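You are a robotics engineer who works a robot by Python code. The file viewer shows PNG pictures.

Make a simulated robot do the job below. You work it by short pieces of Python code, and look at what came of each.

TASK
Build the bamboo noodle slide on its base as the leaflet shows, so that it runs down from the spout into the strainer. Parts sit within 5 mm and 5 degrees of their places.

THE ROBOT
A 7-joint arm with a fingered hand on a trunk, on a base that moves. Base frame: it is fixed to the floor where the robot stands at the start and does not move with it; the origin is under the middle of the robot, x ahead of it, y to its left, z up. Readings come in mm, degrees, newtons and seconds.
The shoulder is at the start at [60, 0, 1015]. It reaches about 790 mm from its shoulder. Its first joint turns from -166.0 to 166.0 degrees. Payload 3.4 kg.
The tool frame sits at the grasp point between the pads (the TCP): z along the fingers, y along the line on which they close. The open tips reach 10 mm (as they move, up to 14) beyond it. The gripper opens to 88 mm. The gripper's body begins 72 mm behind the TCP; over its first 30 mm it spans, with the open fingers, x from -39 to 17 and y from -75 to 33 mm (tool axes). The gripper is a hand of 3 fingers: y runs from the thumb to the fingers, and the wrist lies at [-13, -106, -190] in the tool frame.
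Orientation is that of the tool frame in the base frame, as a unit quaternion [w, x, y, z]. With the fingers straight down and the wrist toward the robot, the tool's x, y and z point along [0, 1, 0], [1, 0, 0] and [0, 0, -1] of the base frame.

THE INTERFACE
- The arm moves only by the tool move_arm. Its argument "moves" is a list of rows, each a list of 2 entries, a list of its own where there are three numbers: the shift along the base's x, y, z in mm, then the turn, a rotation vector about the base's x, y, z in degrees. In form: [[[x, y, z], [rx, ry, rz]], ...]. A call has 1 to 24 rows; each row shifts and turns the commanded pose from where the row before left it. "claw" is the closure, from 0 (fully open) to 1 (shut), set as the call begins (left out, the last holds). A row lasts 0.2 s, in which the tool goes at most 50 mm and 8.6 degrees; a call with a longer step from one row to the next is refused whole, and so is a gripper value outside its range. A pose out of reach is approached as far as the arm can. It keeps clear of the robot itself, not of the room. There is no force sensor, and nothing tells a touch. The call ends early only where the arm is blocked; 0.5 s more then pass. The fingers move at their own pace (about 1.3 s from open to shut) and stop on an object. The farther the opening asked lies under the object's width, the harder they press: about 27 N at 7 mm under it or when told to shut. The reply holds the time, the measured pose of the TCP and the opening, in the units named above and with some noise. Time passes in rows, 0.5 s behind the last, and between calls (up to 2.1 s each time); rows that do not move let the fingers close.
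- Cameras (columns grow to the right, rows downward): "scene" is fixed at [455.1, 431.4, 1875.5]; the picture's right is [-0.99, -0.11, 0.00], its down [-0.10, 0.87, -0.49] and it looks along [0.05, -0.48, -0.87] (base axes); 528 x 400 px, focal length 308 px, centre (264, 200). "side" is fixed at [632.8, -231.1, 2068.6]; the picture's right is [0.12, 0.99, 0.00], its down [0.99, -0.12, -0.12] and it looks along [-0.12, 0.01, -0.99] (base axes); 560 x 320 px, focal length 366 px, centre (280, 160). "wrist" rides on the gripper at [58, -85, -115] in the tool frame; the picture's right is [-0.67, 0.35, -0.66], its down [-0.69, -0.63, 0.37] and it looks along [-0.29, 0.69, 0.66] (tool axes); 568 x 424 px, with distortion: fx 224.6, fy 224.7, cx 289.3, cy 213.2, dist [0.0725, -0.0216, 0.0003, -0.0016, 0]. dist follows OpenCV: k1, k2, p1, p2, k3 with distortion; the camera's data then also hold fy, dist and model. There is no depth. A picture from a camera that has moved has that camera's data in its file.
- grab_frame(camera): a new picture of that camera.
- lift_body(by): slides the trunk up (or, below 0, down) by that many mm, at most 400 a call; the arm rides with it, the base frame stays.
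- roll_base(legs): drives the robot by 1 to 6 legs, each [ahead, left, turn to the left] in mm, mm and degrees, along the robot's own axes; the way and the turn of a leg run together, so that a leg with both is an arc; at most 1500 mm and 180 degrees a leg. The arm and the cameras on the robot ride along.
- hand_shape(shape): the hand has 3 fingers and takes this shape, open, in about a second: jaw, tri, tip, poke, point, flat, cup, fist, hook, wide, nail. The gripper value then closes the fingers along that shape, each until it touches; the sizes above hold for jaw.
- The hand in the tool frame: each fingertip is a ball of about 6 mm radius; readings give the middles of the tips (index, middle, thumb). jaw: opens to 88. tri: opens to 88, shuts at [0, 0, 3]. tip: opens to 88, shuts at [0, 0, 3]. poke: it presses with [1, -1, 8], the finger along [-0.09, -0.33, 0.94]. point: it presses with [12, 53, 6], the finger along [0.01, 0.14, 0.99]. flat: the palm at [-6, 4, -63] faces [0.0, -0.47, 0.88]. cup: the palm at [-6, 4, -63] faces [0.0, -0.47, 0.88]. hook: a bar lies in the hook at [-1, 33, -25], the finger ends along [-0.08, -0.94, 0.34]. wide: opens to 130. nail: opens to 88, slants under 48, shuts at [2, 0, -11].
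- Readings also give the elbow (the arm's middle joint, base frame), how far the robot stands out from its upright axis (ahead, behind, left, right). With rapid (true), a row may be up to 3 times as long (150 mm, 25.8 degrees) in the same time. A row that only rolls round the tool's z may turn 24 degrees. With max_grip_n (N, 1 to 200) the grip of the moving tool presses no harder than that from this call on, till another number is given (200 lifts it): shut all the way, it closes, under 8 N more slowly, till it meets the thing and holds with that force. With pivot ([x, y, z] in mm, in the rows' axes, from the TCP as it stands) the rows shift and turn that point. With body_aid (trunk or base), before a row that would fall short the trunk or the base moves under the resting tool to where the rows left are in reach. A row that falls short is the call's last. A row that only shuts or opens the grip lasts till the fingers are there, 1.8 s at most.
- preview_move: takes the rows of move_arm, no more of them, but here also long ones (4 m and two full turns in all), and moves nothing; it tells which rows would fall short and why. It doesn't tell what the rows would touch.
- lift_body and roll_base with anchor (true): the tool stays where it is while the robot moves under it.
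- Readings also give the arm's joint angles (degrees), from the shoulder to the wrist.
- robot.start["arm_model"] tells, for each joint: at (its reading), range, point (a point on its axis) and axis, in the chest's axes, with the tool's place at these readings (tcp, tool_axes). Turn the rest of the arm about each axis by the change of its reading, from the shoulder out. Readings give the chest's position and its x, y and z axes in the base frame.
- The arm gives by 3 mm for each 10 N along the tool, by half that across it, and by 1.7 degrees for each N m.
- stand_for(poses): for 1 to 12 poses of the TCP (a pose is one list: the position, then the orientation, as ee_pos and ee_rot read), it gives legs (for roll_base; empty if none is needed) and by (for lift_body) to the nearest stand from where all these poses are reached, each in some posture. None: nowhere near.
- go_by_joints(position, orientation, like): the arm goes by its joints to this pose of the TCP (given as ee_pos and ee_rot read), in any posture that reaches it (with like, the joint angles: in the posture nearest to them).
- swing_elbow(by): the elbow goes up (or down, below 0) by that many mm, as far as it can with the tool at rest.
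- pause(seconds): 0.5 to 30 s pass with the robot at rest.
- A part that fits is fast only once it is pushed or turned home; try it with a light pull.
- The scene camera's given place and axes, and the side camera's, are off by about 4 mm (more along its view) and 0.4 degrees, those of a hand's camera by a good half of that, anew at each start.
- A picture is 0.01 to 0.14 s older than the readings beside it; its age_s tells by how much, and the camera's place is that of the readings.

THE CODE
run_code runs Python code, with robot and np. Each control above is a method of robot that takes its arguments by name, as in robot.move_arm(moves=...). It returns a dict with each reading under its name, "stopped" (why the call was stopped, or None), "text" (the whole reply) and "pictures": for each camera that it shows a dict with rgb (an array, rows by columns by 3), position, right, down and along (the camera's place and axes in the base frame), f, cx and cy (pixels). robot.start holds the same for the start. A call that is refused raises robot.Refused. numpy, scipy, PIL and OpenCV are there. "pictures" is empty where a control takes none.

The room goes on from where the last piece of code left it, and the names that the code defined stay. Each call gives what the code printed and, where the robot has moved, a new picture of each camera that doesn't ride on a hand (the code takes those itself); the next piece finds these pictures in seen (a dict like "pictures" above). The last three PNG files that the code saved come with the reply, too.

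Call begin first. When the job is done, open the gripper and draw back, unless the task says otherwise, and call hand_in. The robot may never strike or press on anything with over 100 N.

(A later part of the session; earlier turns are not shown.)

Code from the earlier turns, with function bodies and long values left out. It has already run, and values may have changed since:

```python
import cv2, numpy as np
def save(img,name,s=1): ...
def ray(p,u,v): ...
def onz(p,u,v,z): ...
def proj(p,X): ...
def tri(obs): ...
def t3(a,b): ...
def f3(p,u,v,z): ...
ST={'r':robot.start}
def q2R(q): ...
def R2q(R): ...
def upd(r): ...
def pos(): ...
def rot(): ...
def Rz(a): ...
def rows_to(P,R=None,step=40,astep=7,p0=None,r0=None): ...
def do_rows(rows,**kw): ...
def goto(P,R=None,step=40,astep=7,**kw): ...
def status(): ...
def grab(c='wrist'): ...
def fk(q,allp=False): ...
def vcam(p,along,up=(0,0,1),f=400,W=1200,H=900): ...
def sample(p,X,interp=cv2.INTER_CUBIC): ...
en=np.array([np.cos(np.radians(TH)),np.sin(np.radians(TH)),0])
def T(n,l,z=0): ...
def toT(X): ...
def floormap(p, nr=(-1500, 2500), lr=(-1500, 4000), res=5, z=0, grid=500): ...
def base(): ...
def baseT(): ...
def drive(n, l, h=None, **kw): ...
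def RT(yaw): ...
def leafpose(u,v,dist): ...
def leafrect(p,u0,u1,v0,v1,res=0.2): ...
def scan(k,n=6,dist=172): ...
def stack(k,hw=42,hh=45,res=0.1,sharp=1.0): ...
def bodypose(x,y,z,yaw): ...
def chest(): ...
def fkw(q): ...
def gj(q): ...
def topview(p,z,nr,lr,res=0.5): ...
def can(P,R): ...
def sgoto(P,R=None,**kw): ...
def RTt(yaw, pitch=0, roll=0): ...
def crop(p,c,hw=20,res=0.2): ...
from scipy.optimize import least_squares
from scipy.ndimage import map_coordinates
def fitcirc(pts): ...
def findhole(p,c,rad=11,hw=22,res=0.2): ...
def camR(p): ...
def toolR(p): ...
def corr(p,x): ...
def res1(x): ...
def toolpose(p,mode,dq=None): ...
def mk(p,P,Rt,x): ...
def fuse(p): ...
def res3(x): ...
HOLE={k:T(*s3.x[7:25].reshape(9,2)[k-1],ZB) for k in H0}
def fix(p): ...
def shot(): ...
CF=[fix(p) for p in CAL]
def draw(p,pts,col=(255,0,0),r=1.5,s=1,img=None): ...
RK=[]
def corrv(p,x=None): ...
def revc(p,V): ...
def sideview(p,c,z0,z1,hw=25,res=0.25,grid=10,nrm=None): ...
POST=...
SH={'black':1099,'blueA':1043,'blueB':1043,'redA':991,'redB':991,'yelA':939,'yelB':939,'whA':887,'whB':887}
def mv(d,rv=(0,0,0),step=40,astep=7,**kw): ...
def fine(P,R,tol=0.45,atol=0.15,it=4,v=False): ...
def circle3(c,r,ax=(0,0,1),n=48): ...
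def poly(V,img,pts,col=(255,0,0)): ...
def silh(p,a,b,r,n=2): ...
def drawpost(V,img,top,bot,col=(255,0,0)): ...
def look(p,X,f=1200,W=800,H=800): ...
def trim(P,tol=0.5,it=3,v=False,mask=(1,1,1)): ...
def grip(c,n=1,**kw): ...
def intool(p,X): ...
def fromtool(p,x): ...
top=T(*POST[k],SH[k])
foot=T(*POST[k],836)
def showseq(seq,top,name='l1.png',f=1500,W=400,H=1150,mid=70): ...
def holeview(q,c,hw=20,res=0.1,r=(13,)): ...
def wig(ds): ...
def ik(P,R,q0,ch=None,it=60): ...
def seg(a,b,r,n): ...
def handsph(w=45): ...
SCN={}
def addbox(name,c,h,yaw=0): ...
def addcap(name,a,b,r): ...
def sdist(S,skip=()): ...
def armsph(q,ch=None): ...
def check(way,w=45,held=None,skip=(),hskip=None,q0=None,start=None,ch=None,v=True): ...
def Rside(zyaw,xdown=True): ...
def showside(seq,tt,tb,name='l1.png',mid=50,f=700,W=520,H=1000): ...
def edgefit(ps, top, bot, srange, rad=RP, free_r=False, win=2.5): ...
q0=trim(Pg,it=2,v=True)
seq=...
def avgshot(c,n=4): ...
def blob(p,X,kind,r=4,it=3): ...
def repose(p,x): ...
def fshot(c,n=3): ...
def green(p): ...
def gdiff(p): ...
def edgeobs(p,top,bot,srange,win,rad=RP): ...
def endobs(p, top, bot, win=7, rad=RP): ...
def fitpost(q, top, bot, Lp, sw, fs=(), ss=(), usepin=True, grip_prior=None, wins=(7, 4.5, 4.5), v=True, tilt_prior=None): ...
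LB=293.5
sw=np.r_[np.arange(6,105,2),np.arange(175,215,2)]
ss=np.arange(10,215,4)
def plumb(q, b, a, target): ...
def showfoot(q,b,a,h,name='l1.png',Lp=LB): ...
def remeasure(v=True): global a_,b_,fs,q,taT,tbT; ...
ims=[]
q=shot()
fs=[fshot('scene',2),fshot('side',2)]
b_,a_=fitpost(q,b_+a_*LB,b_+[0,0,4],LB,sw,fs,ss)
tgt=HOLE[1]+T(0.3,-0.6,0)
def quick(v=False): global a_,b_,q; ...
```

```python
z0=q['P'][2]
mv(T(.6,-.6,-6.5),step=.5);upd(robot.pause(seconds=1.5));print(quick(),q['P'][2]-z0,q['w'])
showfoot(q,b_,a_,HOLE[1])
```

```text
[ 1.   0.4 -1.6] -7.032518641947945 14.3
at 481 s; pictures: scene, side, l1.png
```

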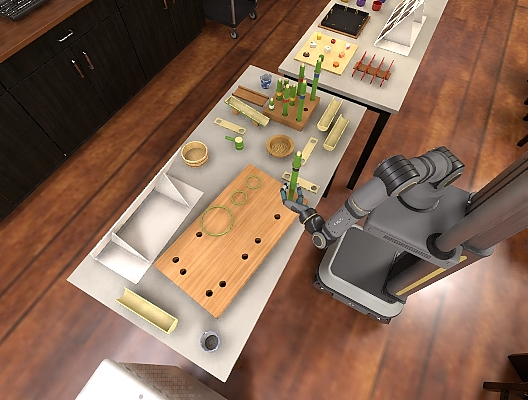

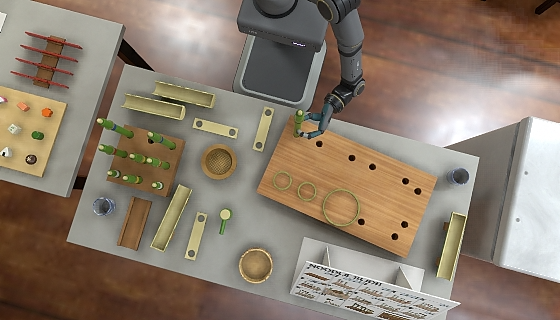

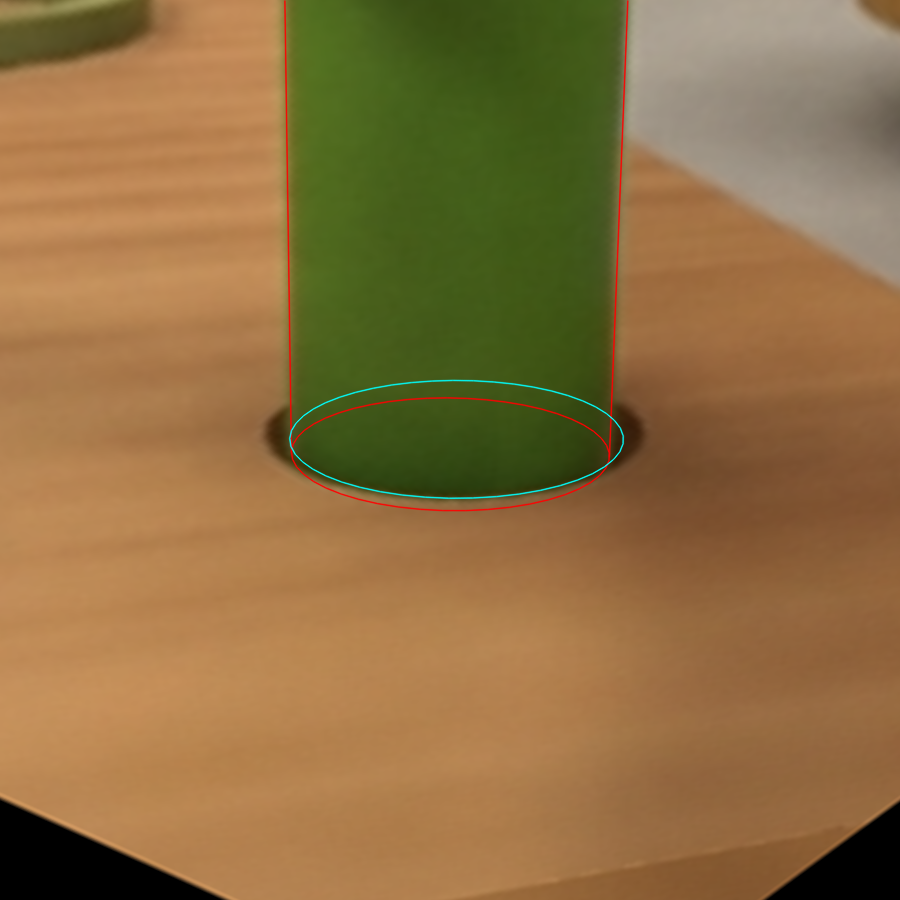

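```python
def bandz(p,c,zguess,kind='black',span=25):
    # height of the colour band's two edges on the side of the post that faces the camera
    w=p['position']-c;w[2]=0;w/=np.linalg.norm(w);s_=np.cross(w,[0,0,1]);zs=np.arange(zguess-span,zguess+span,.2);prs=[]
    gd=green(p)
    for an in (-.3,0,.3):
        X=np.array([c[0],c[1],0])+11*(np.cos(an)*w+np.sin(an)*s_)+zs[:,None]*np.array([0,0,1.]);uv=proj(p,X);prs.append(map_coordinates(gd,[uv[:,1],uv[:,0]],order=1))
    pr=np.mean(prs,0);th=pr[:20].mean()*.5;k=np.where(pr<th)[0]
    return zs[k[0]] if len(k) else None
q=shot();fs=[fshot('scene',2),fshot('side',2)];b_,a_=fitpost(q,b_+a_*LB,b_,LB,sw,fs,ss)
lean=a_[:2]*118;print(toT(np.r_[lean,0]))
mv(np.r_[-lean*.9,-3],step=1);
for i in range(5):
    upd(robot.pause(seconds=.5));q=shot();bz=bandz(q,HOLE[1],q['P'][2]+103)
    print(toT(q['P']),'band low edge',bz,'rel',bz-q['P'][2],q['w'])
    if i<4: mv([0,0,-5],step=1.5)
fs=[fshot('scene',2),fshot('side',2)];b_,a_=fitpost(q,HOLE[1]+[0,0,LB-26],HOLE[1]-[0,0,26],LB,sw[15:],fs,ss[8:])
save(np.hstack([sideview(q,HOLE[1],815,1130),sideview(RK[2],T(*POST['black']),815,1130)]),'l1.png')
```

```text
foot [436.69  16.53 834.47] lean [-0.56 -0.51] n 138 64 11 2 rms 0.47 in tool [116.31   0.49  -6.78]
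[-1.1 -1.   0. ]
[437.1  17.7 948.5] band low edge 1044.656409802856 rel 96.20000000000402 14.4
[438.   18.3 942.9] band low edge 1038.1476578770034 rel 95.20000000000402 14.4
[437.2  18.7 938.5] band low edge 1035.487410834778 rel 97.00000000000432 14.4
[437.3  19.1 934. ] band low edge 1030.4083976185755 rel 96.40000000000418 14.3
[438.2  18.3 928.4] band low edge 1022.1783976287527 rel 93.80000000000359 14.3
foot [435.46  16.92 806.93] lean [ 0.66 -0.23] n 108 67 0 2 rms 0.6 in tool [121.21  -1.78  -8.08]
at 490 s; pictures: scene, side, l1.png
```

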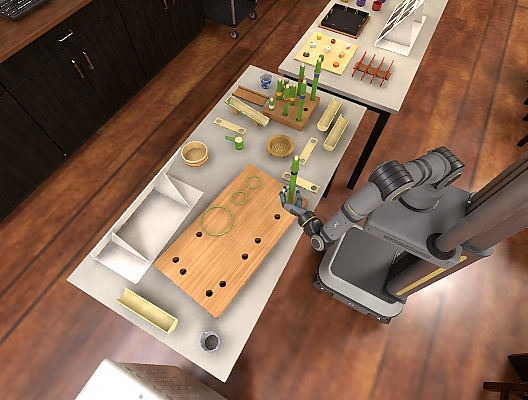

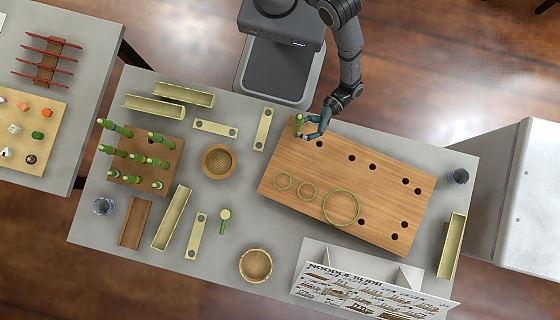

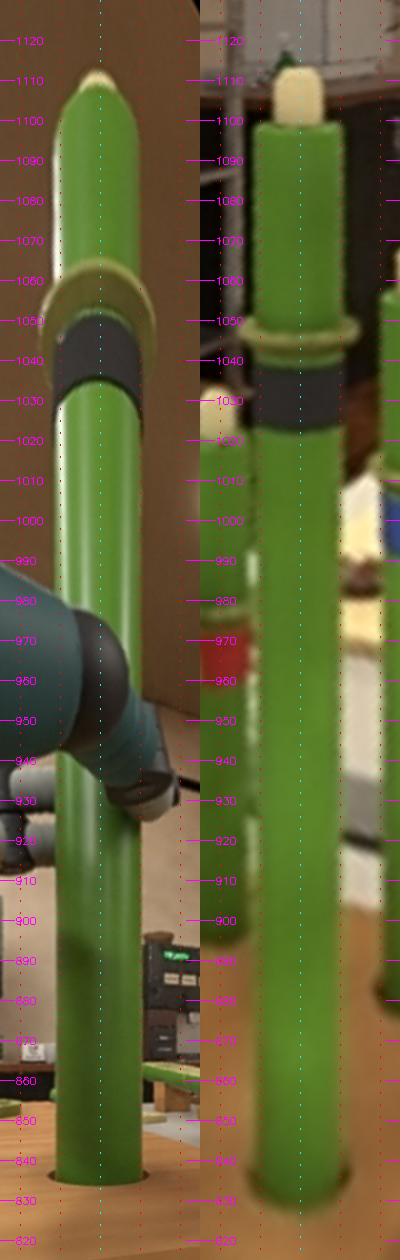

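```python
def rep(c,zg):
    global q
    upd(robot.pause(seconds=.5));q=shot();bz=bandz(q,c,zg);print(toT(q['P']),'band',bz and round(bz,1),q['w'],q['tips'][:,0])
for i in range(3): mv([0,0,-2.5],step=1.5);rep(HOLE[1],1020)
for i in range(3): mv([0,0,2.5],step=1.5);rep(HOLE[1],1020)
```

```text
[438.5  18.1 926.8] band 1020.8 14.3 [ 4.  -8.5 -0.9]
[438.6  18.7 924.9] band 1020.4 15.0 [  3.7 -10.3  -0.9]
[437.3  18.3 924.1] band 1023.4 14.8 [  3.7 -10.3  -0.9]
[437.3  18.3 924.7] band 1023.2 14.8 [ 3.7 -9.4 -0.9]
[437.8  18.2 926.6] band 1023.0 14.8 [ 5.7 -9.4  0.2]
[437.1  17.8 929.5] band 1026.8 14.8 [ 5.7 -9.4  0.2]
at 497 s; pictures: scene, side
```

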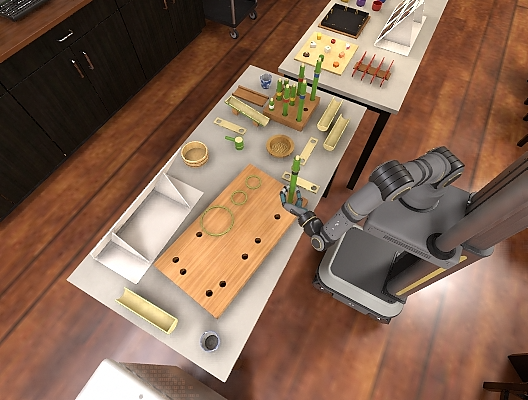

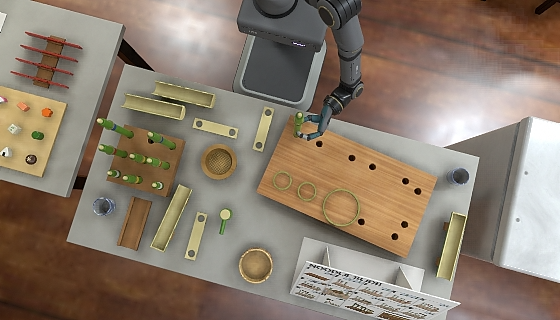

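```python
for i in range(2): mv([0,0,3],step=1.5);rep(HOLE[1],1025)
for i in range(4): mv([0,0,-3],step=1.5);rep(HOLE[1],1022)
```

```text
[437.1  18.2 932.2] band 1029.6 14.7 [ 4.4 -9.4  0.2]
[437.1  17.9 935. ] band 1031.8 14.7 [ 4.4 -9.4  0.2]
[438.1  17.2 932.8] band 1027.2 14.7 [ 4.4 -9.4  0.2]
[438.1  17.2 928.8] band 1023.8 14.6 [ 4.4 -9.4  0.2]
[437.9  16.6 925.9] band 1020.2 14.6 [ 4.4 -9.4  0.2]
[437.6  17.2 924.4] band 1021.2 14.6 [ 4.4 -9.7 -0.9]
at 505 s; pictures: scene, side
```

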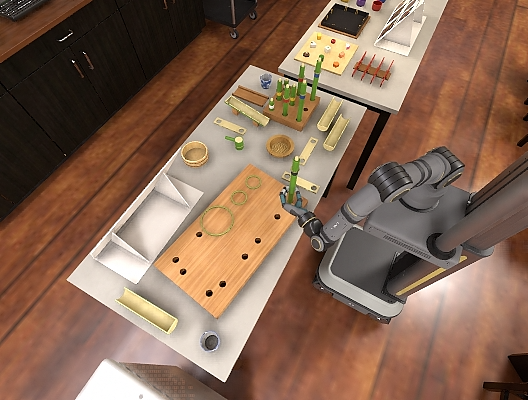

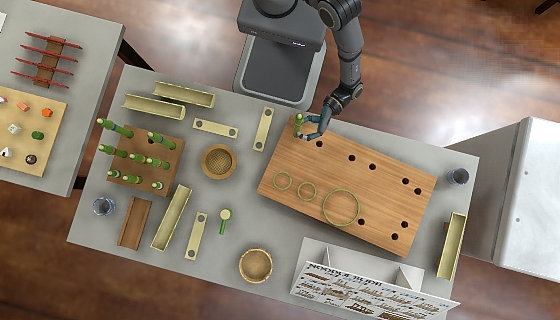

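```python
mv([0,0,1]);grip(1.0,max_grip_n=5);grip(0.72);grip(0.5)
Rc_=rot();mv(Rc_.apply([0,0,-60]),step=15);mv([0,0,120]);addcap('black',HOLE[1],HOLE[1]+[0,0,268],13)
way=[(T(470,200,1130),RT(-40))]
o=check(way)
if o[0][1]>15 and o[0][2]>30:
    sgoto(*way[0]);sgoto(T(480,160,1040),RT(-75));upd(robot.pause(seconds=.5));q=shot();status()
    save(np.hstack([sideview(q,HOLE[1],815,1130),sideview(RK[2],T(*POST['black']),815,1130)]),'l1.png')
ims=[]
for i,k in [(0,3),(0,4),(6,5),(6,6)]:
    ims.append(np.vstack([holeview(CF[i],HOLE[k]-[0,0,dz],hw=16,res=.11,r=(11.3,)) for dz in (26,30,34)]))
save(np.hstack(ims),'l2.png')
```

```text
[ 470.  200. 1130.] ik 7.2 hand (46.9, 'black', 14) arm (180.6, 'black', 5) held  [-48.  58.  19.  20. -54. 102.  85.]
NOT OK [ 470.  200. 1130.] would fall short: row 7, 8 (row 7: the arm is stretched; short by 12.0 mm and 7.0 degrees; no clear posture reaches the last pose from here; it does with the base 100.0 mm ahead and 0.0 to the left; it does with the tool turned by [29.0, -9.0, 0.0] degrees about the base axes; with body_aid the robot looks for a place from which the rows are in reach)
NOT OK [ 480.  160. 1040.] would fall short: row 6, 7, 8, 9 (row 6: joint 6 at its end (1 is at the shoulder); short by 12.0 mm and 13.0 degrees; no clear posture reaches the last pose from here; it does with the base 71.0 mm ahead and 71.0 to the left; it does with the tool turned by [18.0, -24.0, 0.0] degrees about the base axes; with body_aid the robot looks for a place from which the rows are in reach)
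t 511.8 pos [408.5, -86.0, 1038.6] rot [0.526, 0.469, 0.497, -0.506] w 40.8 j [-63.1, 43.7, -1.1, 100.2, -91.2, 91.6, 51.2] elbow [130.3, -35.5, 1273.0] base [-82.0, -143.3, -22.5] trunk [-579.0, 11.0]
at 512 s; pictures: scene, side, l1.png, l2.png
```

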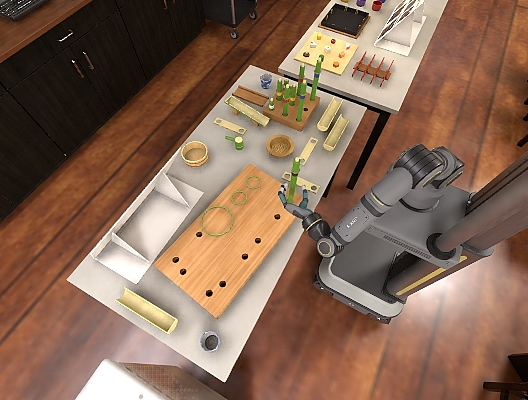

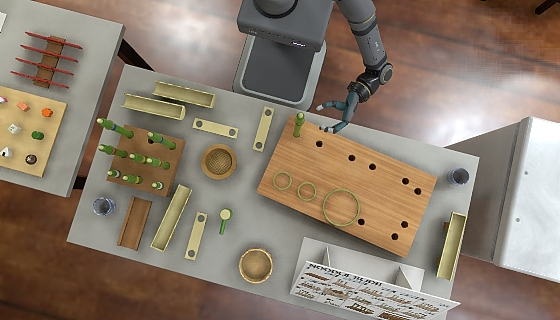

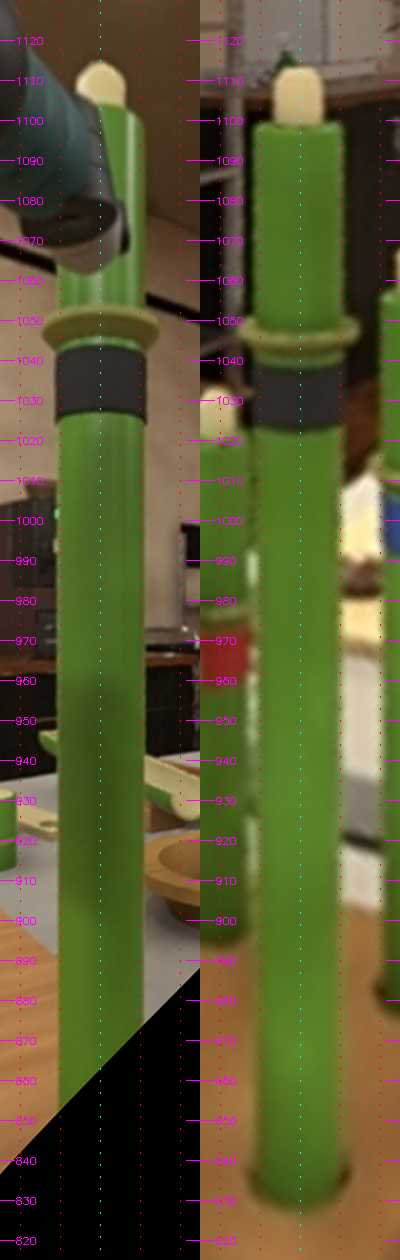

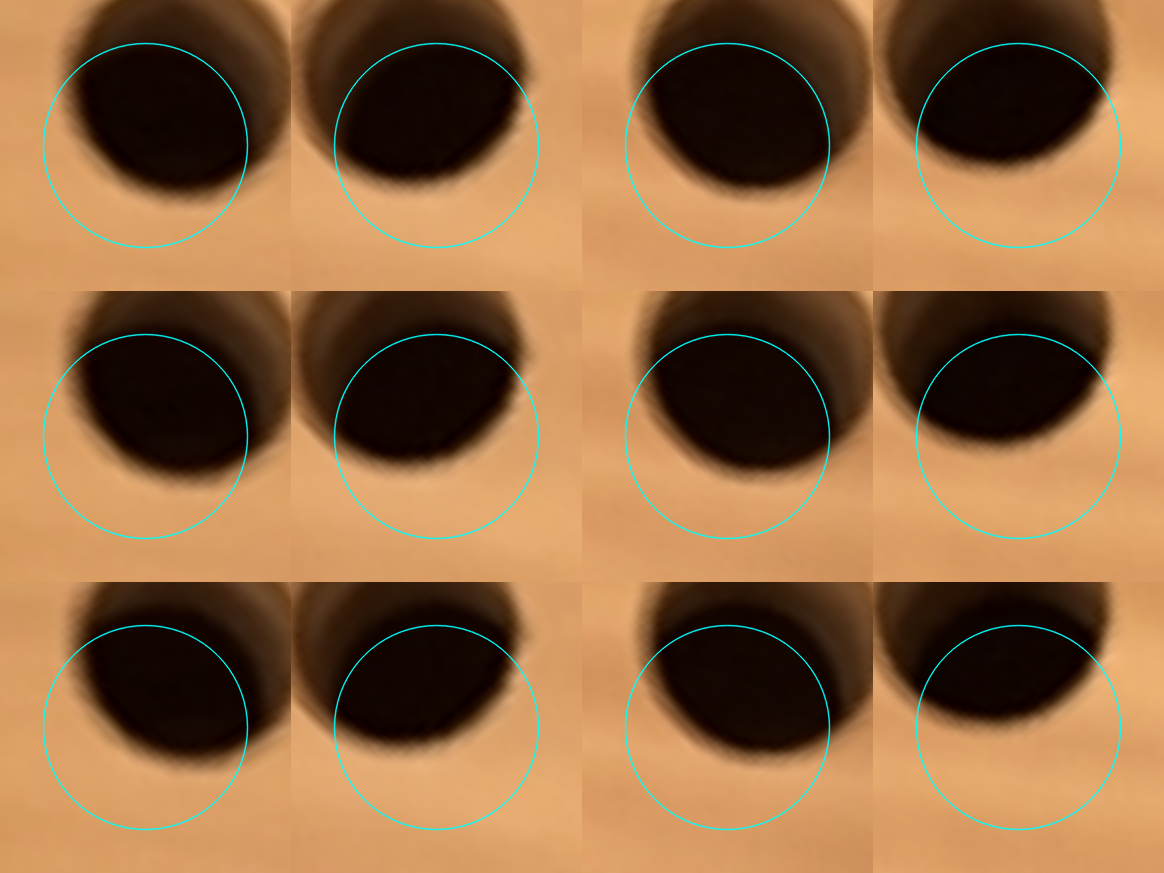

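```python
RP=10.9
def run(way,w=45,held=None,skip=(),hskip=None,mh=8,ma=20,mo=3,step=40,astep=7,**kw):
    o=check(way,w=w,held=held,skip=skip,hskip=hskip)
    if min(x[1] for x in o)<mh or min(x[2] for x in o)<ma or min(x[3] for x in o)<mo: print('TOO CLOSE - not run');return False
    rows=[];p0,r0=pos(),rot();tot=sum(np.linalg.norm(b[0]-a[0]) for a,b in zip([(p0,)]+way,way))
    for P,R in way: rows+=rows_to(P,R,step=max(90,tot/14),astep=25,p0=p0,r0=r0);p0,r0=P,R
    t=robot.preview_move(moves=rows[:24])['text']
    if not t.startswith('every row'): print('UNREACHABLE - not run:',t.split('\n')[0]);return False
    for P,R in way:
        if goto(P,R,step=step,astep=astep,**kw)['stopped']: return False
    return True
ok=run([(T(360,110,1080),rot()),(T(380,100,1170),RT(-30)),(T(500,-250,1160),RT(-25))]);status()
```

```text
[ 360.  110. 1080.] ik 0.3 hand (52.1, 'black', 0) arm (210.8, 'black', 10) held  [-69.  39.   2.  98. -87.  99.  45.]
[ 380.  100. 1170.] ik 0.3 hand (70.2, 'black', 4) arm (251.9, 'black', 10) held  [-49.  10.   4.  86. -38.  81.  87.]
[ 500. -250. 1160.] ik 0.6 hand (40.0, 'black', 0) arm (208.3, 'black', 12) held  [-19.   4. -29.  95. -11.  46.  21.]
t 519.0 pos [367.8, -419.0, 1160.8] rot [-0.002, 0.93, 0.368, -0.001] w 40.8 j [-17.1, 4.2, -26.4, 94.7, -10.2, 46.3, 20.3] elbow [19.7, -187.5, 1361.7] base [-82.0, -143.3, -22.5] trunk [-579.0, 11.0]
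at 519 s; pictures: scene, side
```

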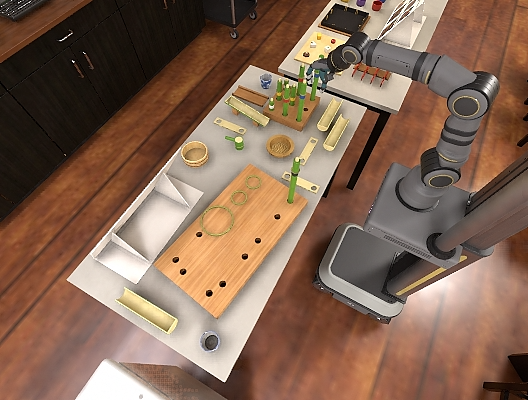

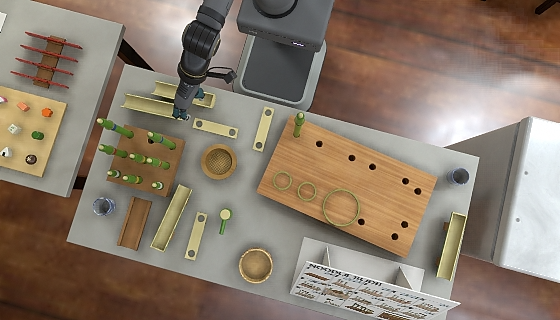

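```python
GO=np.array([-2.3,-1.0,0])
def pickpost(k,yaw,depth=22,F=5.5,pre=None):
    global q,q0,top,foot,Pp,Rp,seq
    top=T(*POST[k],SH[k]);foot=T(*POST[k],836);Rp=RT(yaw);Pp=T(*POST[k],SH[k]-depth)-Rp.apply(GO)
    if not run((pre or [])+[(Pp+[0,0,depth+45],Rp)],claw=0.55): return False
    o=check([(Pp,Rp)],w=40,skip=(k,))
    if o[0][1]<6: print('too close');return False
    p=shot();d=Pp+[0,0,6]-p['P'];mv(d,step=15);p=shot();mv(Pp-p['P']);q0=trim(Pp,tol=.8,it=2)
    grip(0.68);grip(1.0,max_grip_n=F);upd(robot.pause(seconds=1));seq=[q0]
    print('w',ST['r']['grip_width'],ST['r']['fingertips'],toT(q0['P']-Pp))
    if not 13<ST['r']['grip_width']<20: return False
    SCN.pop(k,None)
    mv([0,0,24],step=5);upd(robot.pause(seconds=.5));seq.append(shot())
    mv([0,0,10],step=2);upd(robot.pause(seconds=1));seq.append(shot())
    upd(robot.pause(seconds=2));q=shot();seq.append(q);print([s['w'] for s in seq])
    return True
ok=pickpost('blueA',-25)
if ok: showseq(seq,top,mid=50,f=1300,W=410)
```

```text
[ 586.9 -378.  1088. ] ik 0.6 hand (25.9, 'blueA', 4) arm (187.8, 'blueA', 12) held  [  7.  35. -23.  68.  16.  43.  -6.]
[ 586.9 -378.  1021. ] ik 0.4 hand (27.0, 'redA', 0) arm (129.2, 'blueA', 12) held  [  8.  37. -20.  76.  18.  32.  -8.]
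w 13.8 [[5.2, 9.3, 3.8], [-9.0, 14.8, 2.3], [0.5, -13.6, 1.2]] [-0.2  0.2  0. ]
[38.7, 12.6, 12.6, 12.6]
at 534 s; pictures: scene, side, l1.png
```

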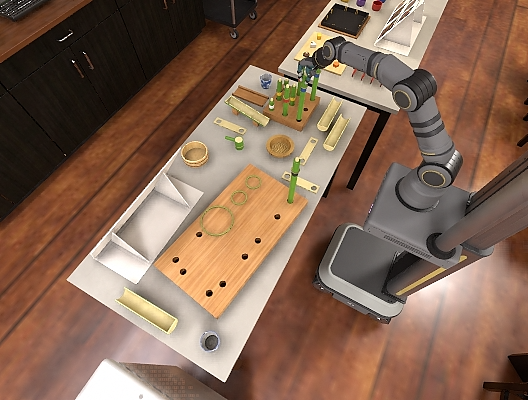

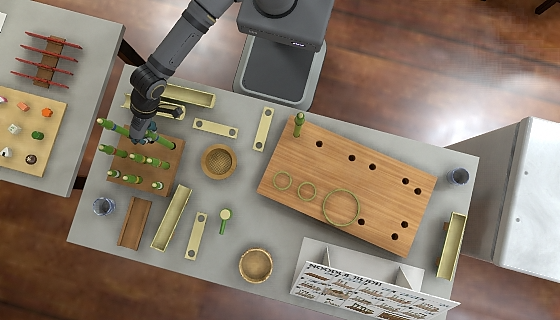

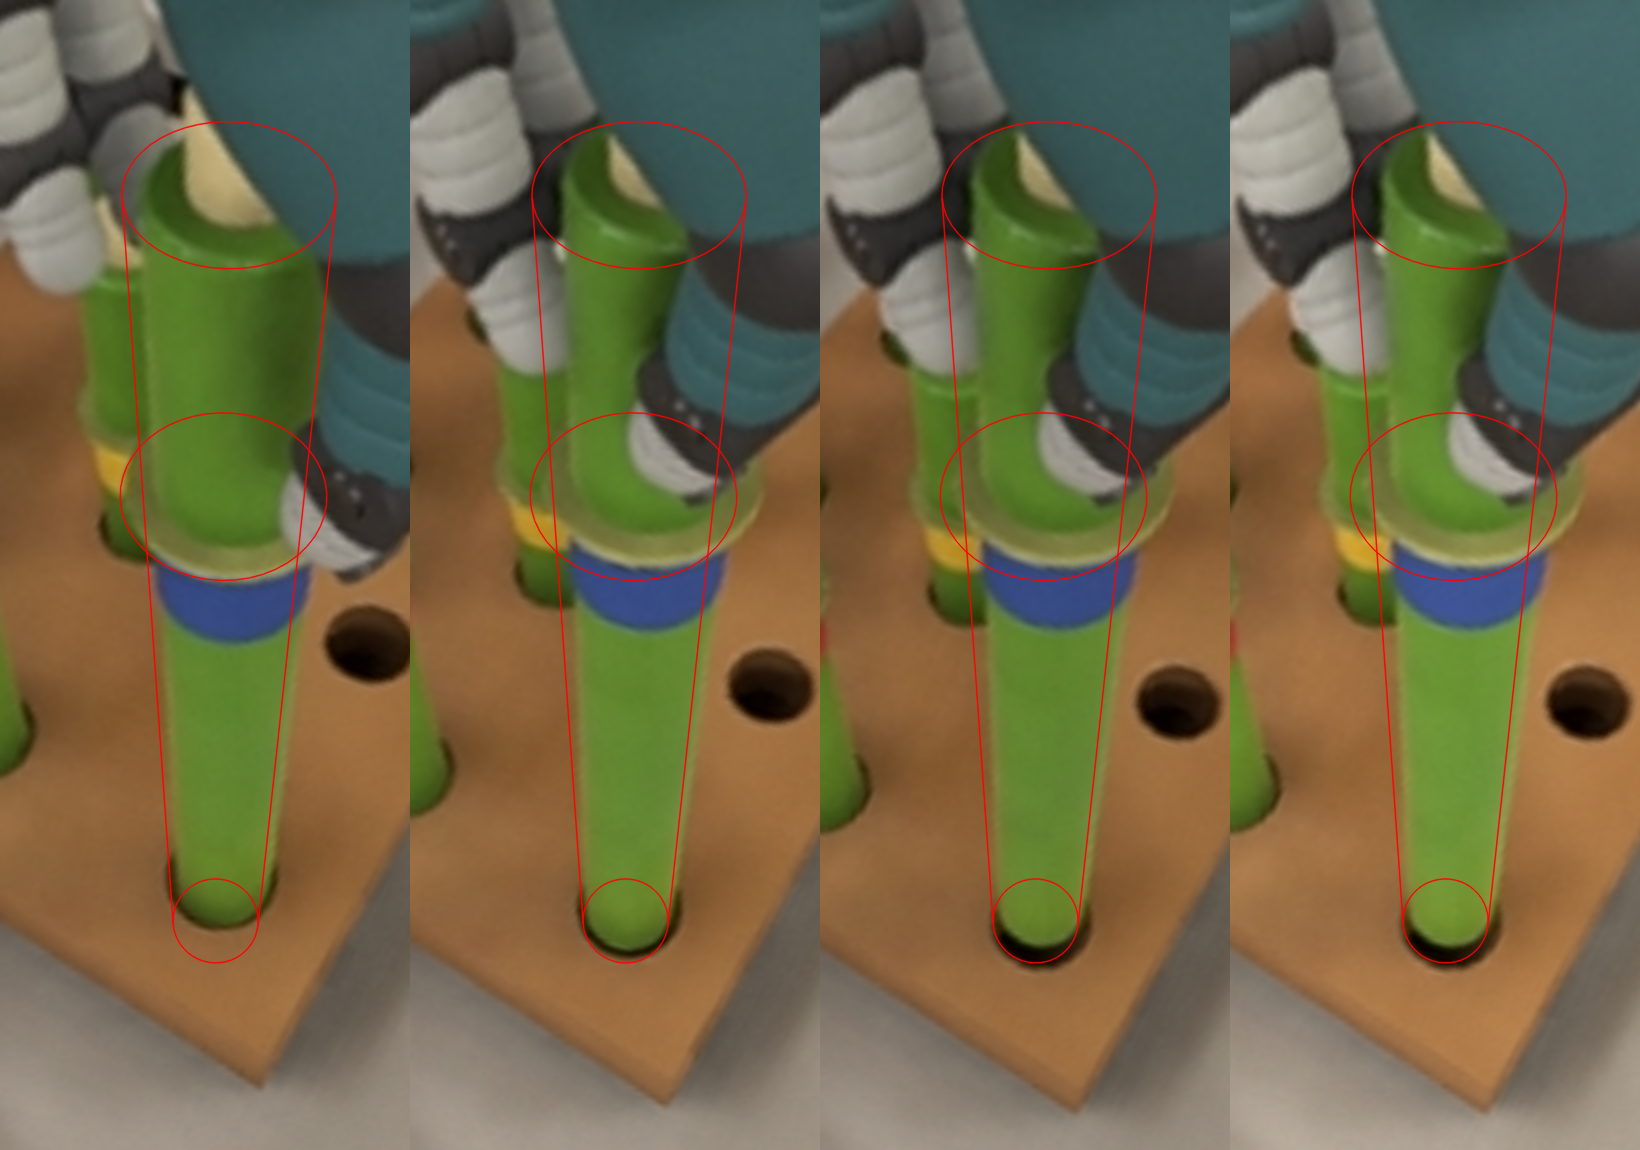

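```python
def gripc(tips=None):
    t=np.array(ST['r']['fingertips'] if tips is None else tips);c,r,_=fitcirc(t[:,:2]);return c,r
print(gripc())
mv([0,0,-12],step=2);q=shot();save(holeview(q,foot,r=(12,)),'l0.png')
mv([0,0,Pp[2]-q['P'][2]-.3],step=4);grip(0.72);grip(0.55);upd(robot.pause(seconds=1))
def postxy(p,k,depth=22):
    # a standing post, seen from the hand: fit its top part, foot held in its hole
    top=T(*POST[k],SH[k]);foot=T(*POST[k],836)
    E=edgeobs(p,top,foot,np.r_[np.arange(4,SH[k]-836-75,2),np.arange(SH[k]-836-46,SH[k]-836-3,2)] if SH[k]>900 else np.arange(32,48,1),5)
    O=np.array([e[0] for e in E]);D=np.array([e[1] for e in E])
    def rs(x):
        a=top+[x[0],x[1],0]-foot-[x[2],x[3],0];n=np.cross(D,a);n/=np.linalg.norm(n,axis=1)[:,None]
        return np.r_[(np.abs(((O-foot-[x[2],x[3],0])*n).sum(1))-RP-x[4])/.3/np.sqrt(len(E)/10),x[:2]/1.5,x[2:4]/.7,x[4]/.4]
    s_=least_squares(rs,np.zeros(5),loss='soft_l1');return top+[s_.x[0],s_.x[1],0],len(E)
p=shot();tp,n_=postxy(p,'blueA');print(toT(tp),n_,intool(p,tp))
Pp=tp-[0,0,22]-Rp.apply([-0.3,-1,0]);p=trim(Pp,tol=.6,it=3,v=True);print(intool(p,postxy(p,'blueA')[0]))
grip(0.68);grip(1.0,max_grip_n=5.5);upd(robot.pause(seconds=1));q=shot();print(q['w'],q['tips'].ravel(),gripc())
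showseq([p,q],top,mid=50,f=1300,W=450)
```

```text
(array([-6.9,  0.1]), np.float64(15.21337636772976))
[ 585.5 -379.7 1043. ] 130 [ -2.8  -0.3 -21.3]
 err [-0.5 -2.5 -0.7]
 err [-0.6  0.3 -0.1]
 err [-0.7  0.4 -0.2]
 err [-0.2 -1.   0.4]
[ -0.7  -0.2 -22.4]
15.9 [  4.7  14.3   3.2  -9.4  13.1   4.3  -0.4 -14.5   2.4] (array([-1.2,  0.5]), np.float64(15.020658747868662))
at 545 s; pictures: scene, side, l0.png, l1.png
```

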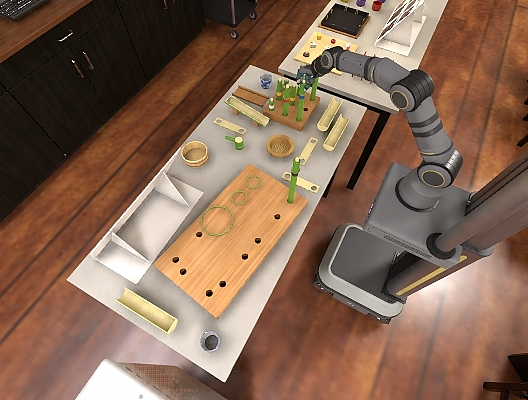

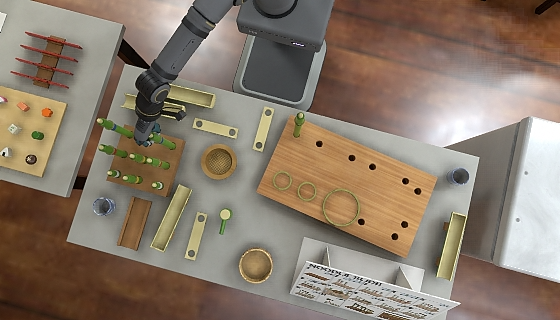

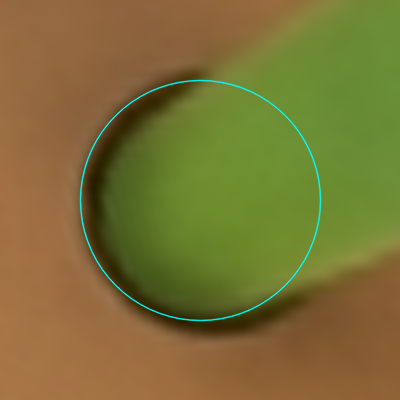

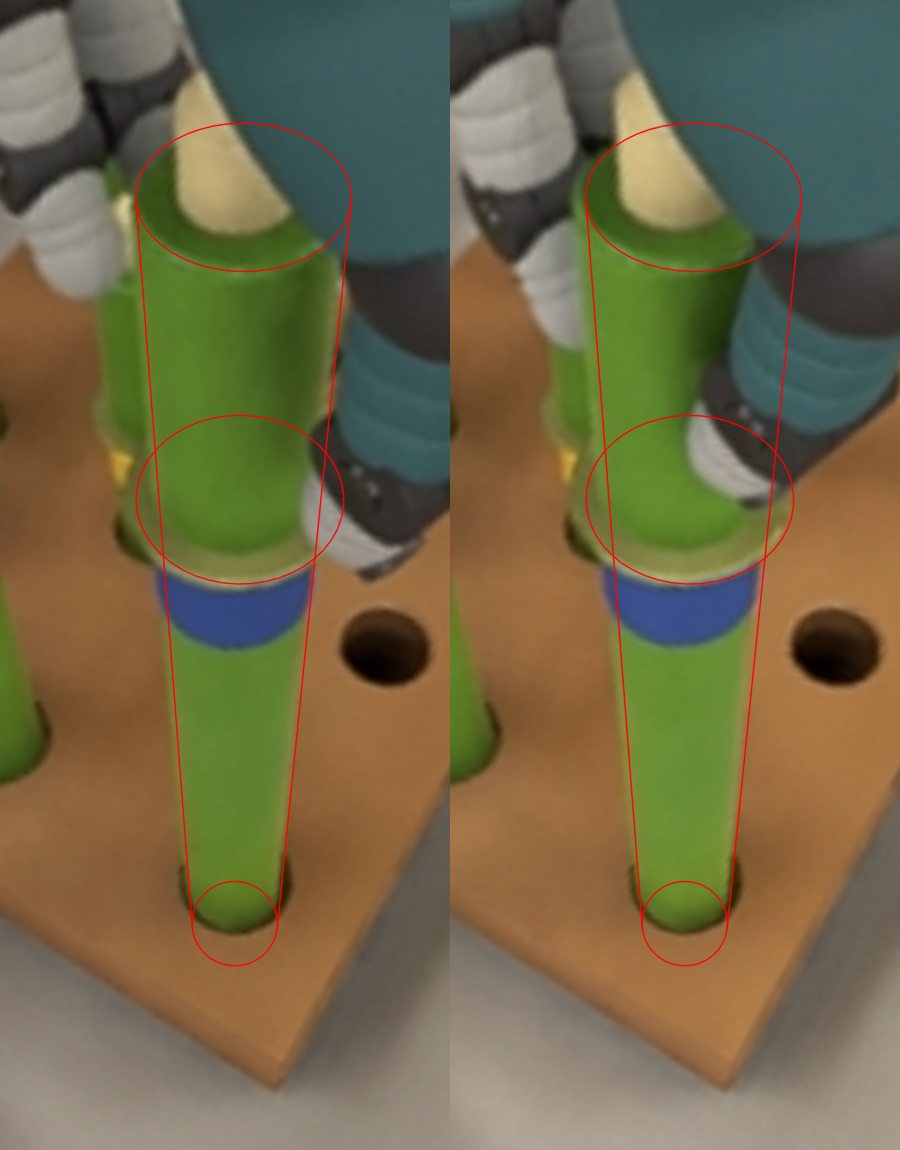

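```python
def liftpost(k):
    global q,zf,Lp
    q=shot();zf=q['P'][2]-806;Lp=SH[k]-806;SCN.pop(k,None)
    mv([0,0,24],step=5);upd(robot.pause(seconds=.5));c,r=gripc();print(ST['r']['grip_width'],c)
    if abs(c[0]+1)>3.6 or ST['r']['grip_width']<14: print('bad grip');return False
    mv([0,0,10],step=2);upd(robot.pause(seconds=1));c,r=gripc();print(ST['r']['grip_width'],c)
    if abs(c[0]+1)>3.6 or ST['r']['grip_width']<14: print('bad grip');return False
    mv([0,0,26],step=6);return True
def heldpost(): return np.array(seg([-1,0,zf-Lp-8],[-1,0,zf-12],13,12))
def footfit(v=True):
    # foot of a post held by its top: depth along the tool is known
    global q,b_,a_
    q=shot();c,_=gripc();g=fromtool(q,[c[0]*.5-.5,c[1]*.5,0])
    def pri(q,b,a):
        tb=intool(q,b);ta=q['Rt'].inv().apply(a);gp=tb-ta*tb[2]/ta[2];return np.r_[(tb[2]-zf)/.3,(gp[:2]-[c[0]*.5-.5,c[1]*.5])/1.0]
    b0=fromtool(q,ST.get('foot',[-1,0,zf]))
    s_=np.arange(4,max(Lp-80,22),2) if Lp>100 else np.r_[np.arange(3,34,1.5)]
    b_,a_=fitpost(q,g,b0,Lp,s_,grip_prior=pri,wins=(8,5,4),v=v);ST['foot']=intool(q,b_);return b_
ST.pop('foot',None)
if liftpost('blueA'):
    Rh=RT(-9);H=HOLE[2]
    if run([(T(560,-280,806+zf+70),RT(-20)),(T(540,90,806+zf+70),Rh),(H+[0,0,zf+35],Rh)],w=18,held=heldpost(),step=20,astep=3):
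        mv(H+[0,0,zf+10]-Rh.apply([-1,0,0])-shot()['P'],step=8);upd(robot.pause(seconds=1.5));footfit();print(toT(b_-H),q['w'],gripc());showfoot(q,b_,a_,H,Lp=Lp)
```

```text
13.9 [-1.2  0.2]
bad grip
at 547 s; pictures: scene, side
```

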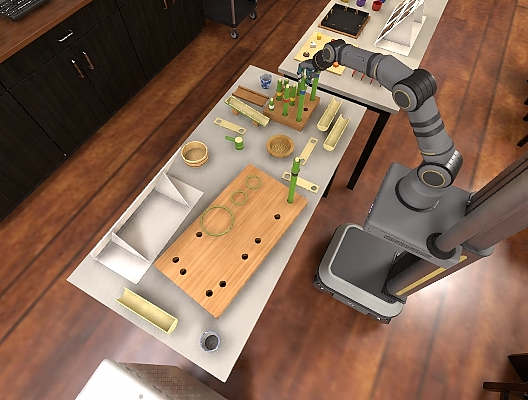

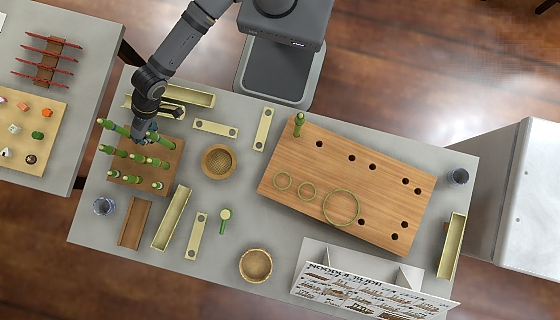

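```python
q_prev=q;seq=[q_prev,shot()]
mv([0,0,10],step=2);upd(robot.pause(seconds=2));seq.append(shot());print([(s['w'],gripc(s['tips'])[0]) for s in seq])
showseq(seq,top,mid=50,f=1300,W=450)
```

```text
[(15.9, array([-1.2,  0.5])), (13.9, array([-1.2,  0.2])), (14.5, array([-1.2,  0.2]))]
at 550 s; pictures: scene, side, l1.png
```

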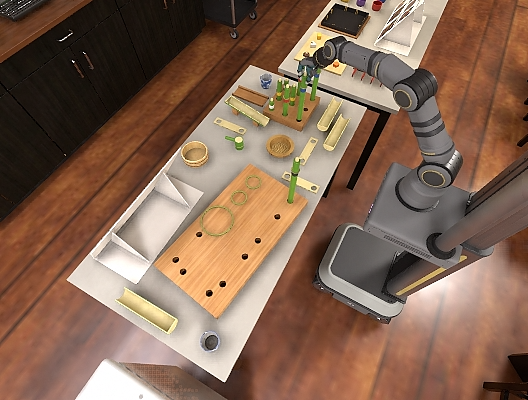

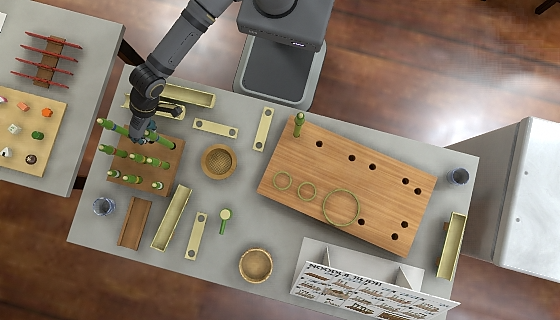

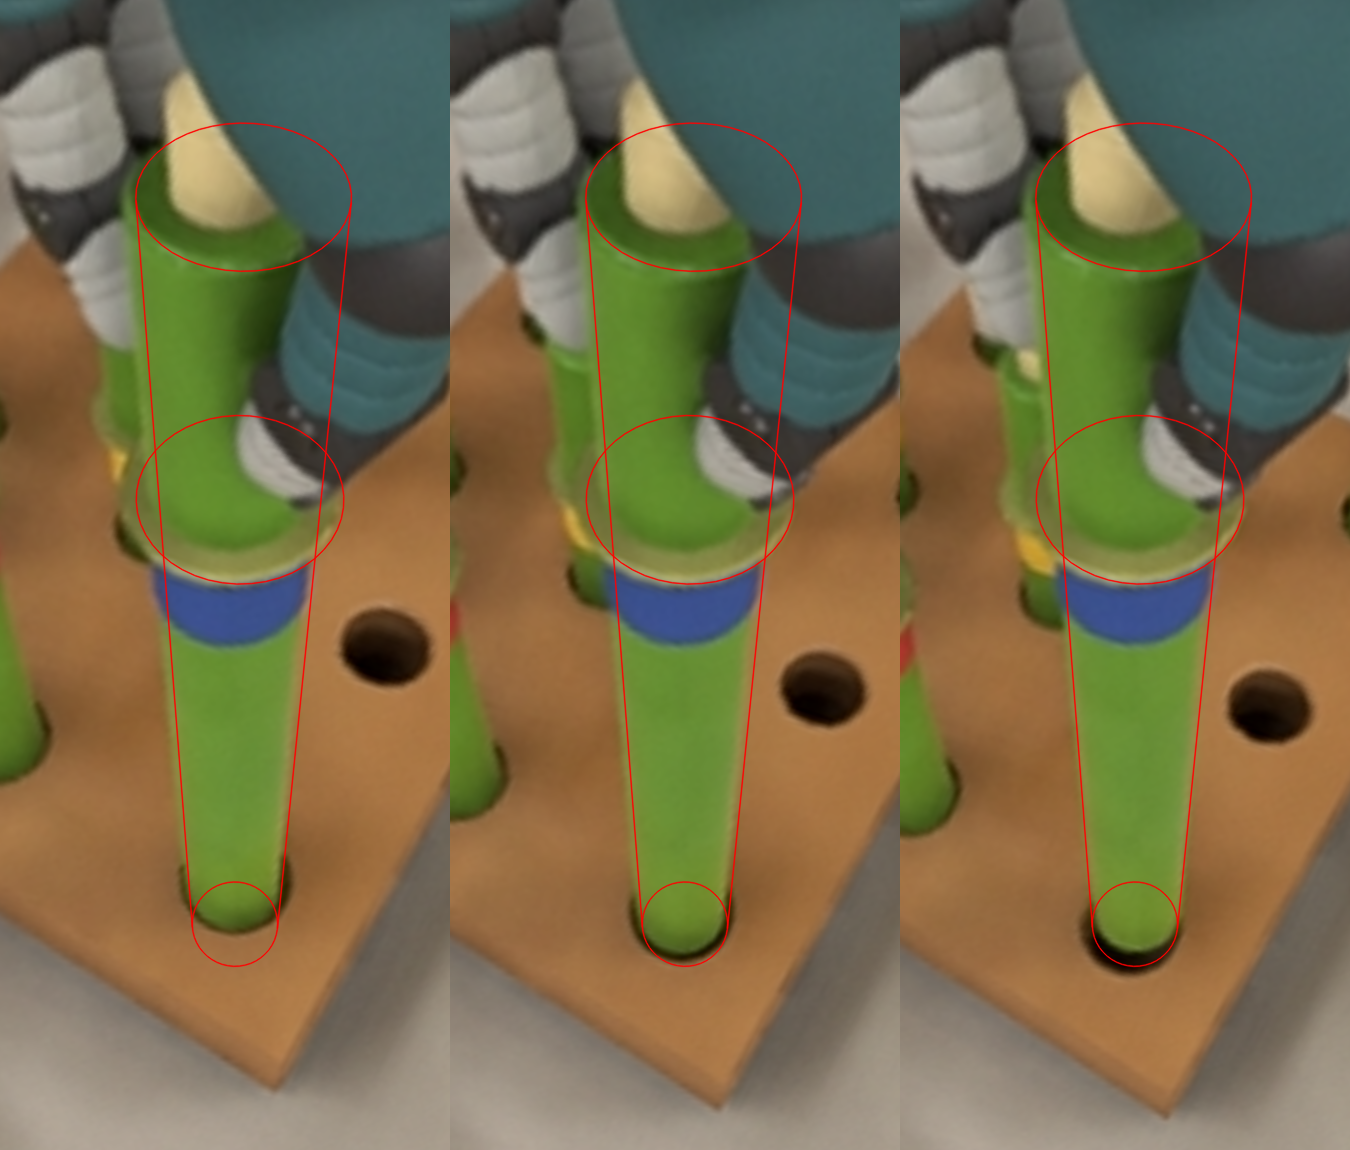

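```python
ZBOT=810;zf-=4;Lp-=4
def goodgrip():
    c,r=gripc();w=ST['r']['grip_width'];ok=(-4.6<c[0]<2.8) and 12.3<w<20
    print('grip',w,c,'ok' if ok else 'BAD');return ok
def liftpost(k):
    global q,zf,Lp
    q=shot();zf=q['P'][2]-ZBOT;Lp=SH[k]-ZBOT;SCN.pop(k,None);ST.pop('foot',None)
    mv([0,0,20],step=5);upd(robot.pause(seconds=.5))
    if not goodgrip(): return False
    mv([0,0,10],step=2);upd(robot.pause(seconds=1))
    if not goodgrip(): return False
    mv([0,0,26],step=6);return True
footfit();print(toT(b_-foot))
mv([0,0,26],step=6)
Rh=RT(-9);H=HOLE[2]
if run([(T(560,-280,ZBOT+zf+70),RT(-20)),(T(540,90,ZBOT+zf+70),Rh),(H+[0,0,zf+35],Rh)],w=18,held=heldpost(),step=20,astep=3):
    mv(H+[0,0,zf+10]-Rh.apply([-1,0,0])-shot()['P'],step=8);upd(robot.pause(seconds=1.5));footfit();print(toT(b_-H),q['w'],gripc());showfoot(q,b_,a_,H,Lp=Lp)
```

```text
foot [ 583.99 -380.61  844.45] lean [ 1.06 -0.85] n 136 0 11 0 rms 0.47 in tool [ -1.9   -2.5  210.67]
[-1.  -0.9  8.4]
[ 560.  -280.  1090.6] ik 0.5 hand (82.0, 'redA', 0) arm (252.6, 'blueB', 12) held (35.1, 'rack', 11) [ -7.  21. -23.  87.   7.  36.   3.]
[ 540.    90.  1090.6] ik 0.4 hand (51.1, 'black', 20) arm (111.3, 'black', 12) held (39.7, 'strainer', 11) [-48.  32. -21.  72. -16.  50.  48.]
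[ 448.2  100.6 1081.6] ik 0.6 hand (53.3, 'black', 11) arm (127.3, 'black', 12) held (34.0, 'board', 11) [-63.  17. -25.  95. -28.  48.  64.]
foot [442.   108.27 847.07] lean [ 2.72 -2.88] n 107 0 10 0 rms 0.67 in tool [  5.39  -6.11 210.65]
[-6.3  7.7 11. ] 14.7 (array([-1.3, -0. ]), np.float64(15.52695048072088))
at 563 s; pictures: scene, side, l1.png
```

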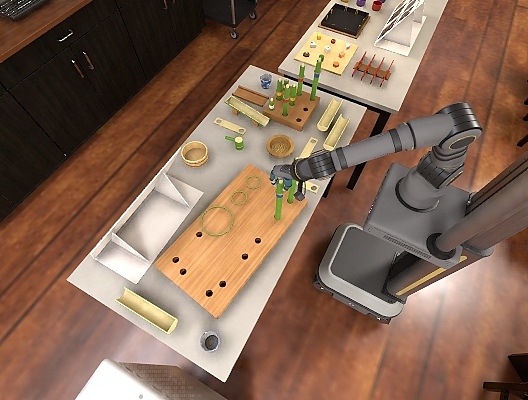

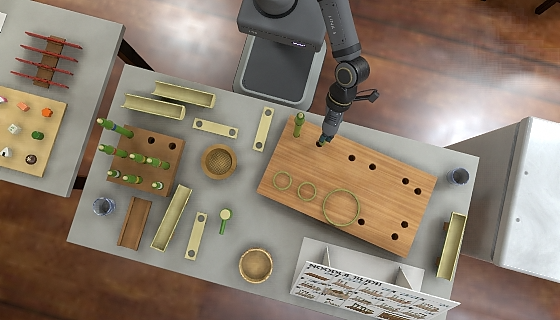

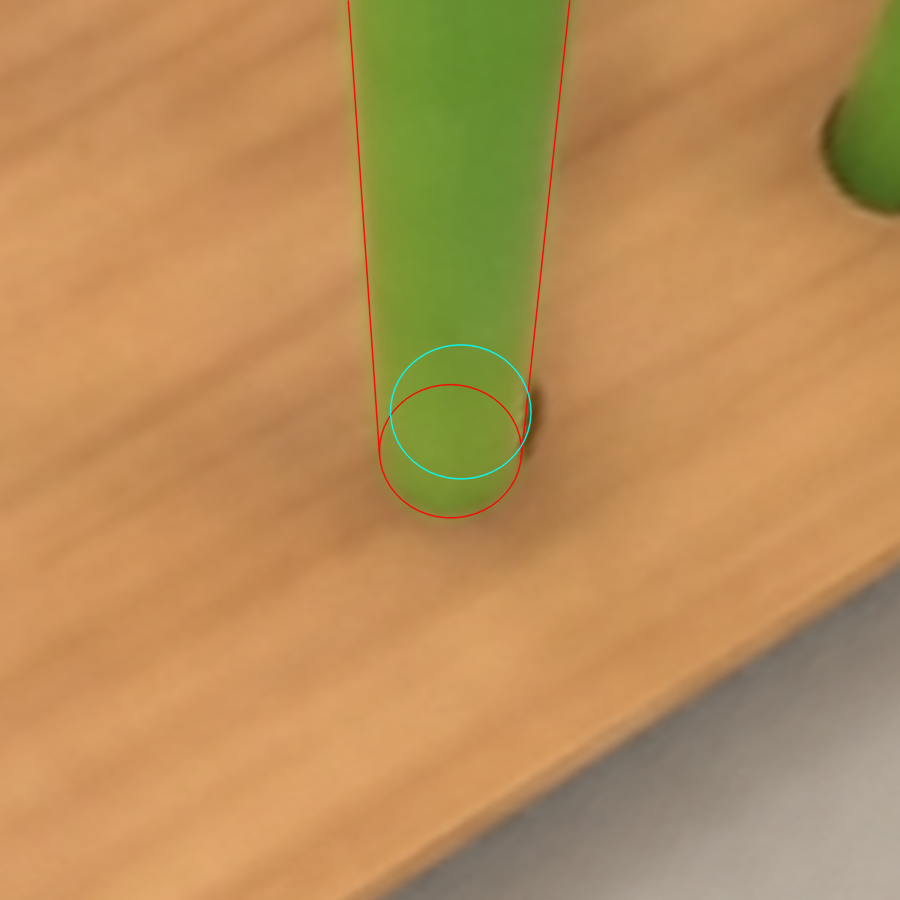

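```python
def footfit(v=False,wins=(9,5,4)):
    global q,b_,a_
    q=shot();c,_=gripc();g=fromtool(q,[c[0]*.5-.5,c[1]*.5,0]);f=ST.get('foot',np.array([-1,0,zf]))[:2].copy()
    s_=np.arange(4,max(Lp-110,34),2)
    for win in wins:
        b=fromtool(q,[*f,zf]);a=(g-b)/np.linalg.norm(g-b);E=edgeobs(q,b+a*Lp,b,s_[s_<70],win);EN=[ray(q,*uv) for uv in endobs(q,b+a*Lp,b,win=win+2)]
        O=np.array([e[0] for e in E]);D=np.array([e[1] for e in E])
        def rs(x):
            b=fromtool(q,[*x[:2],zf]);a=(g-b)/np.linalg.norm(g-b);r=[(x[:2]-f)*.02,[x[2]/.5]]
            if len(E): n=np.cross(D,a);n/=np.linalg.norm(n,axis=1)[:,None];r.append((np.abs(((O-b)*n).sum(1))-RP-x[2])/.3/np.sqrt(len(E)/12))
            for o,d in EN: X=o+d*((b+a*1.2-o)@a)/(d@a);r.append([(np.linalg.norm(X-b-a*1.2)-RP-x[2])/.6])
            return np.concatenate(r)
        s=least_squares(rs,np.r_[f,0],loss='soft_l1');f=s.x[:2]
    b_=fromtool(q,[*f,zf]);a_=(g-b_)/np.linalg.norm(g-b_);ST['foot']=np.r_[f,zf];ST['ffit']=(len(E),len(EN),round(s.x[2],2))
    if v: print('foot',toT(b_),'tool',f,'lean',np.degrees(toT(a_)[:2]),ST['ffit'])
    return b_
for i in range(8):
    upd(robot.pause(seconds=.5));footfit(True)
```

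```text
foot [441.6 109.1 847.2] tool [ 6.2 -6.6] lean [ 1.5 -2.1] (28, 9, np.float64(-0.57))
foot [441.6 109.  847.2] tool [ 6.1 -6.6] lean [ 1.5 -2.1] (28, 9, np.float64(-0.58))
foot [442.3 102.2 847.2] tool [-0.6 -4.9] lean [ 1.3 -0.2] (13, 9, np.float64(-0.63))
foot [441.8 100.3 847.2] tool [-2.5 -5.2] lean [1.5 0.3] (12, 9, np.float64(-0.63))
foot [442.2 101.6 847.2] tool [-1.2 -5. ] lean [ 1.4 -0.1] (12, 9, np.float64(-0.6))
foot [441.9 101.  847.2] tool [-1.8 -5.1] lean [1.5 0.1] (10, 10, np.float64(-0.56))
foot [441.4 100.5 847.2] tool [-2.4 -5.6] lean [1.6 0.2] (16, 10, np.float64(-0.56))
foot [441.3 100.6 847.2] tool [-2.3 -5.6] lean [1.6 0.2] (12, 10, np.float64(-0.56))
at 567 s; pictures: scene, side
```

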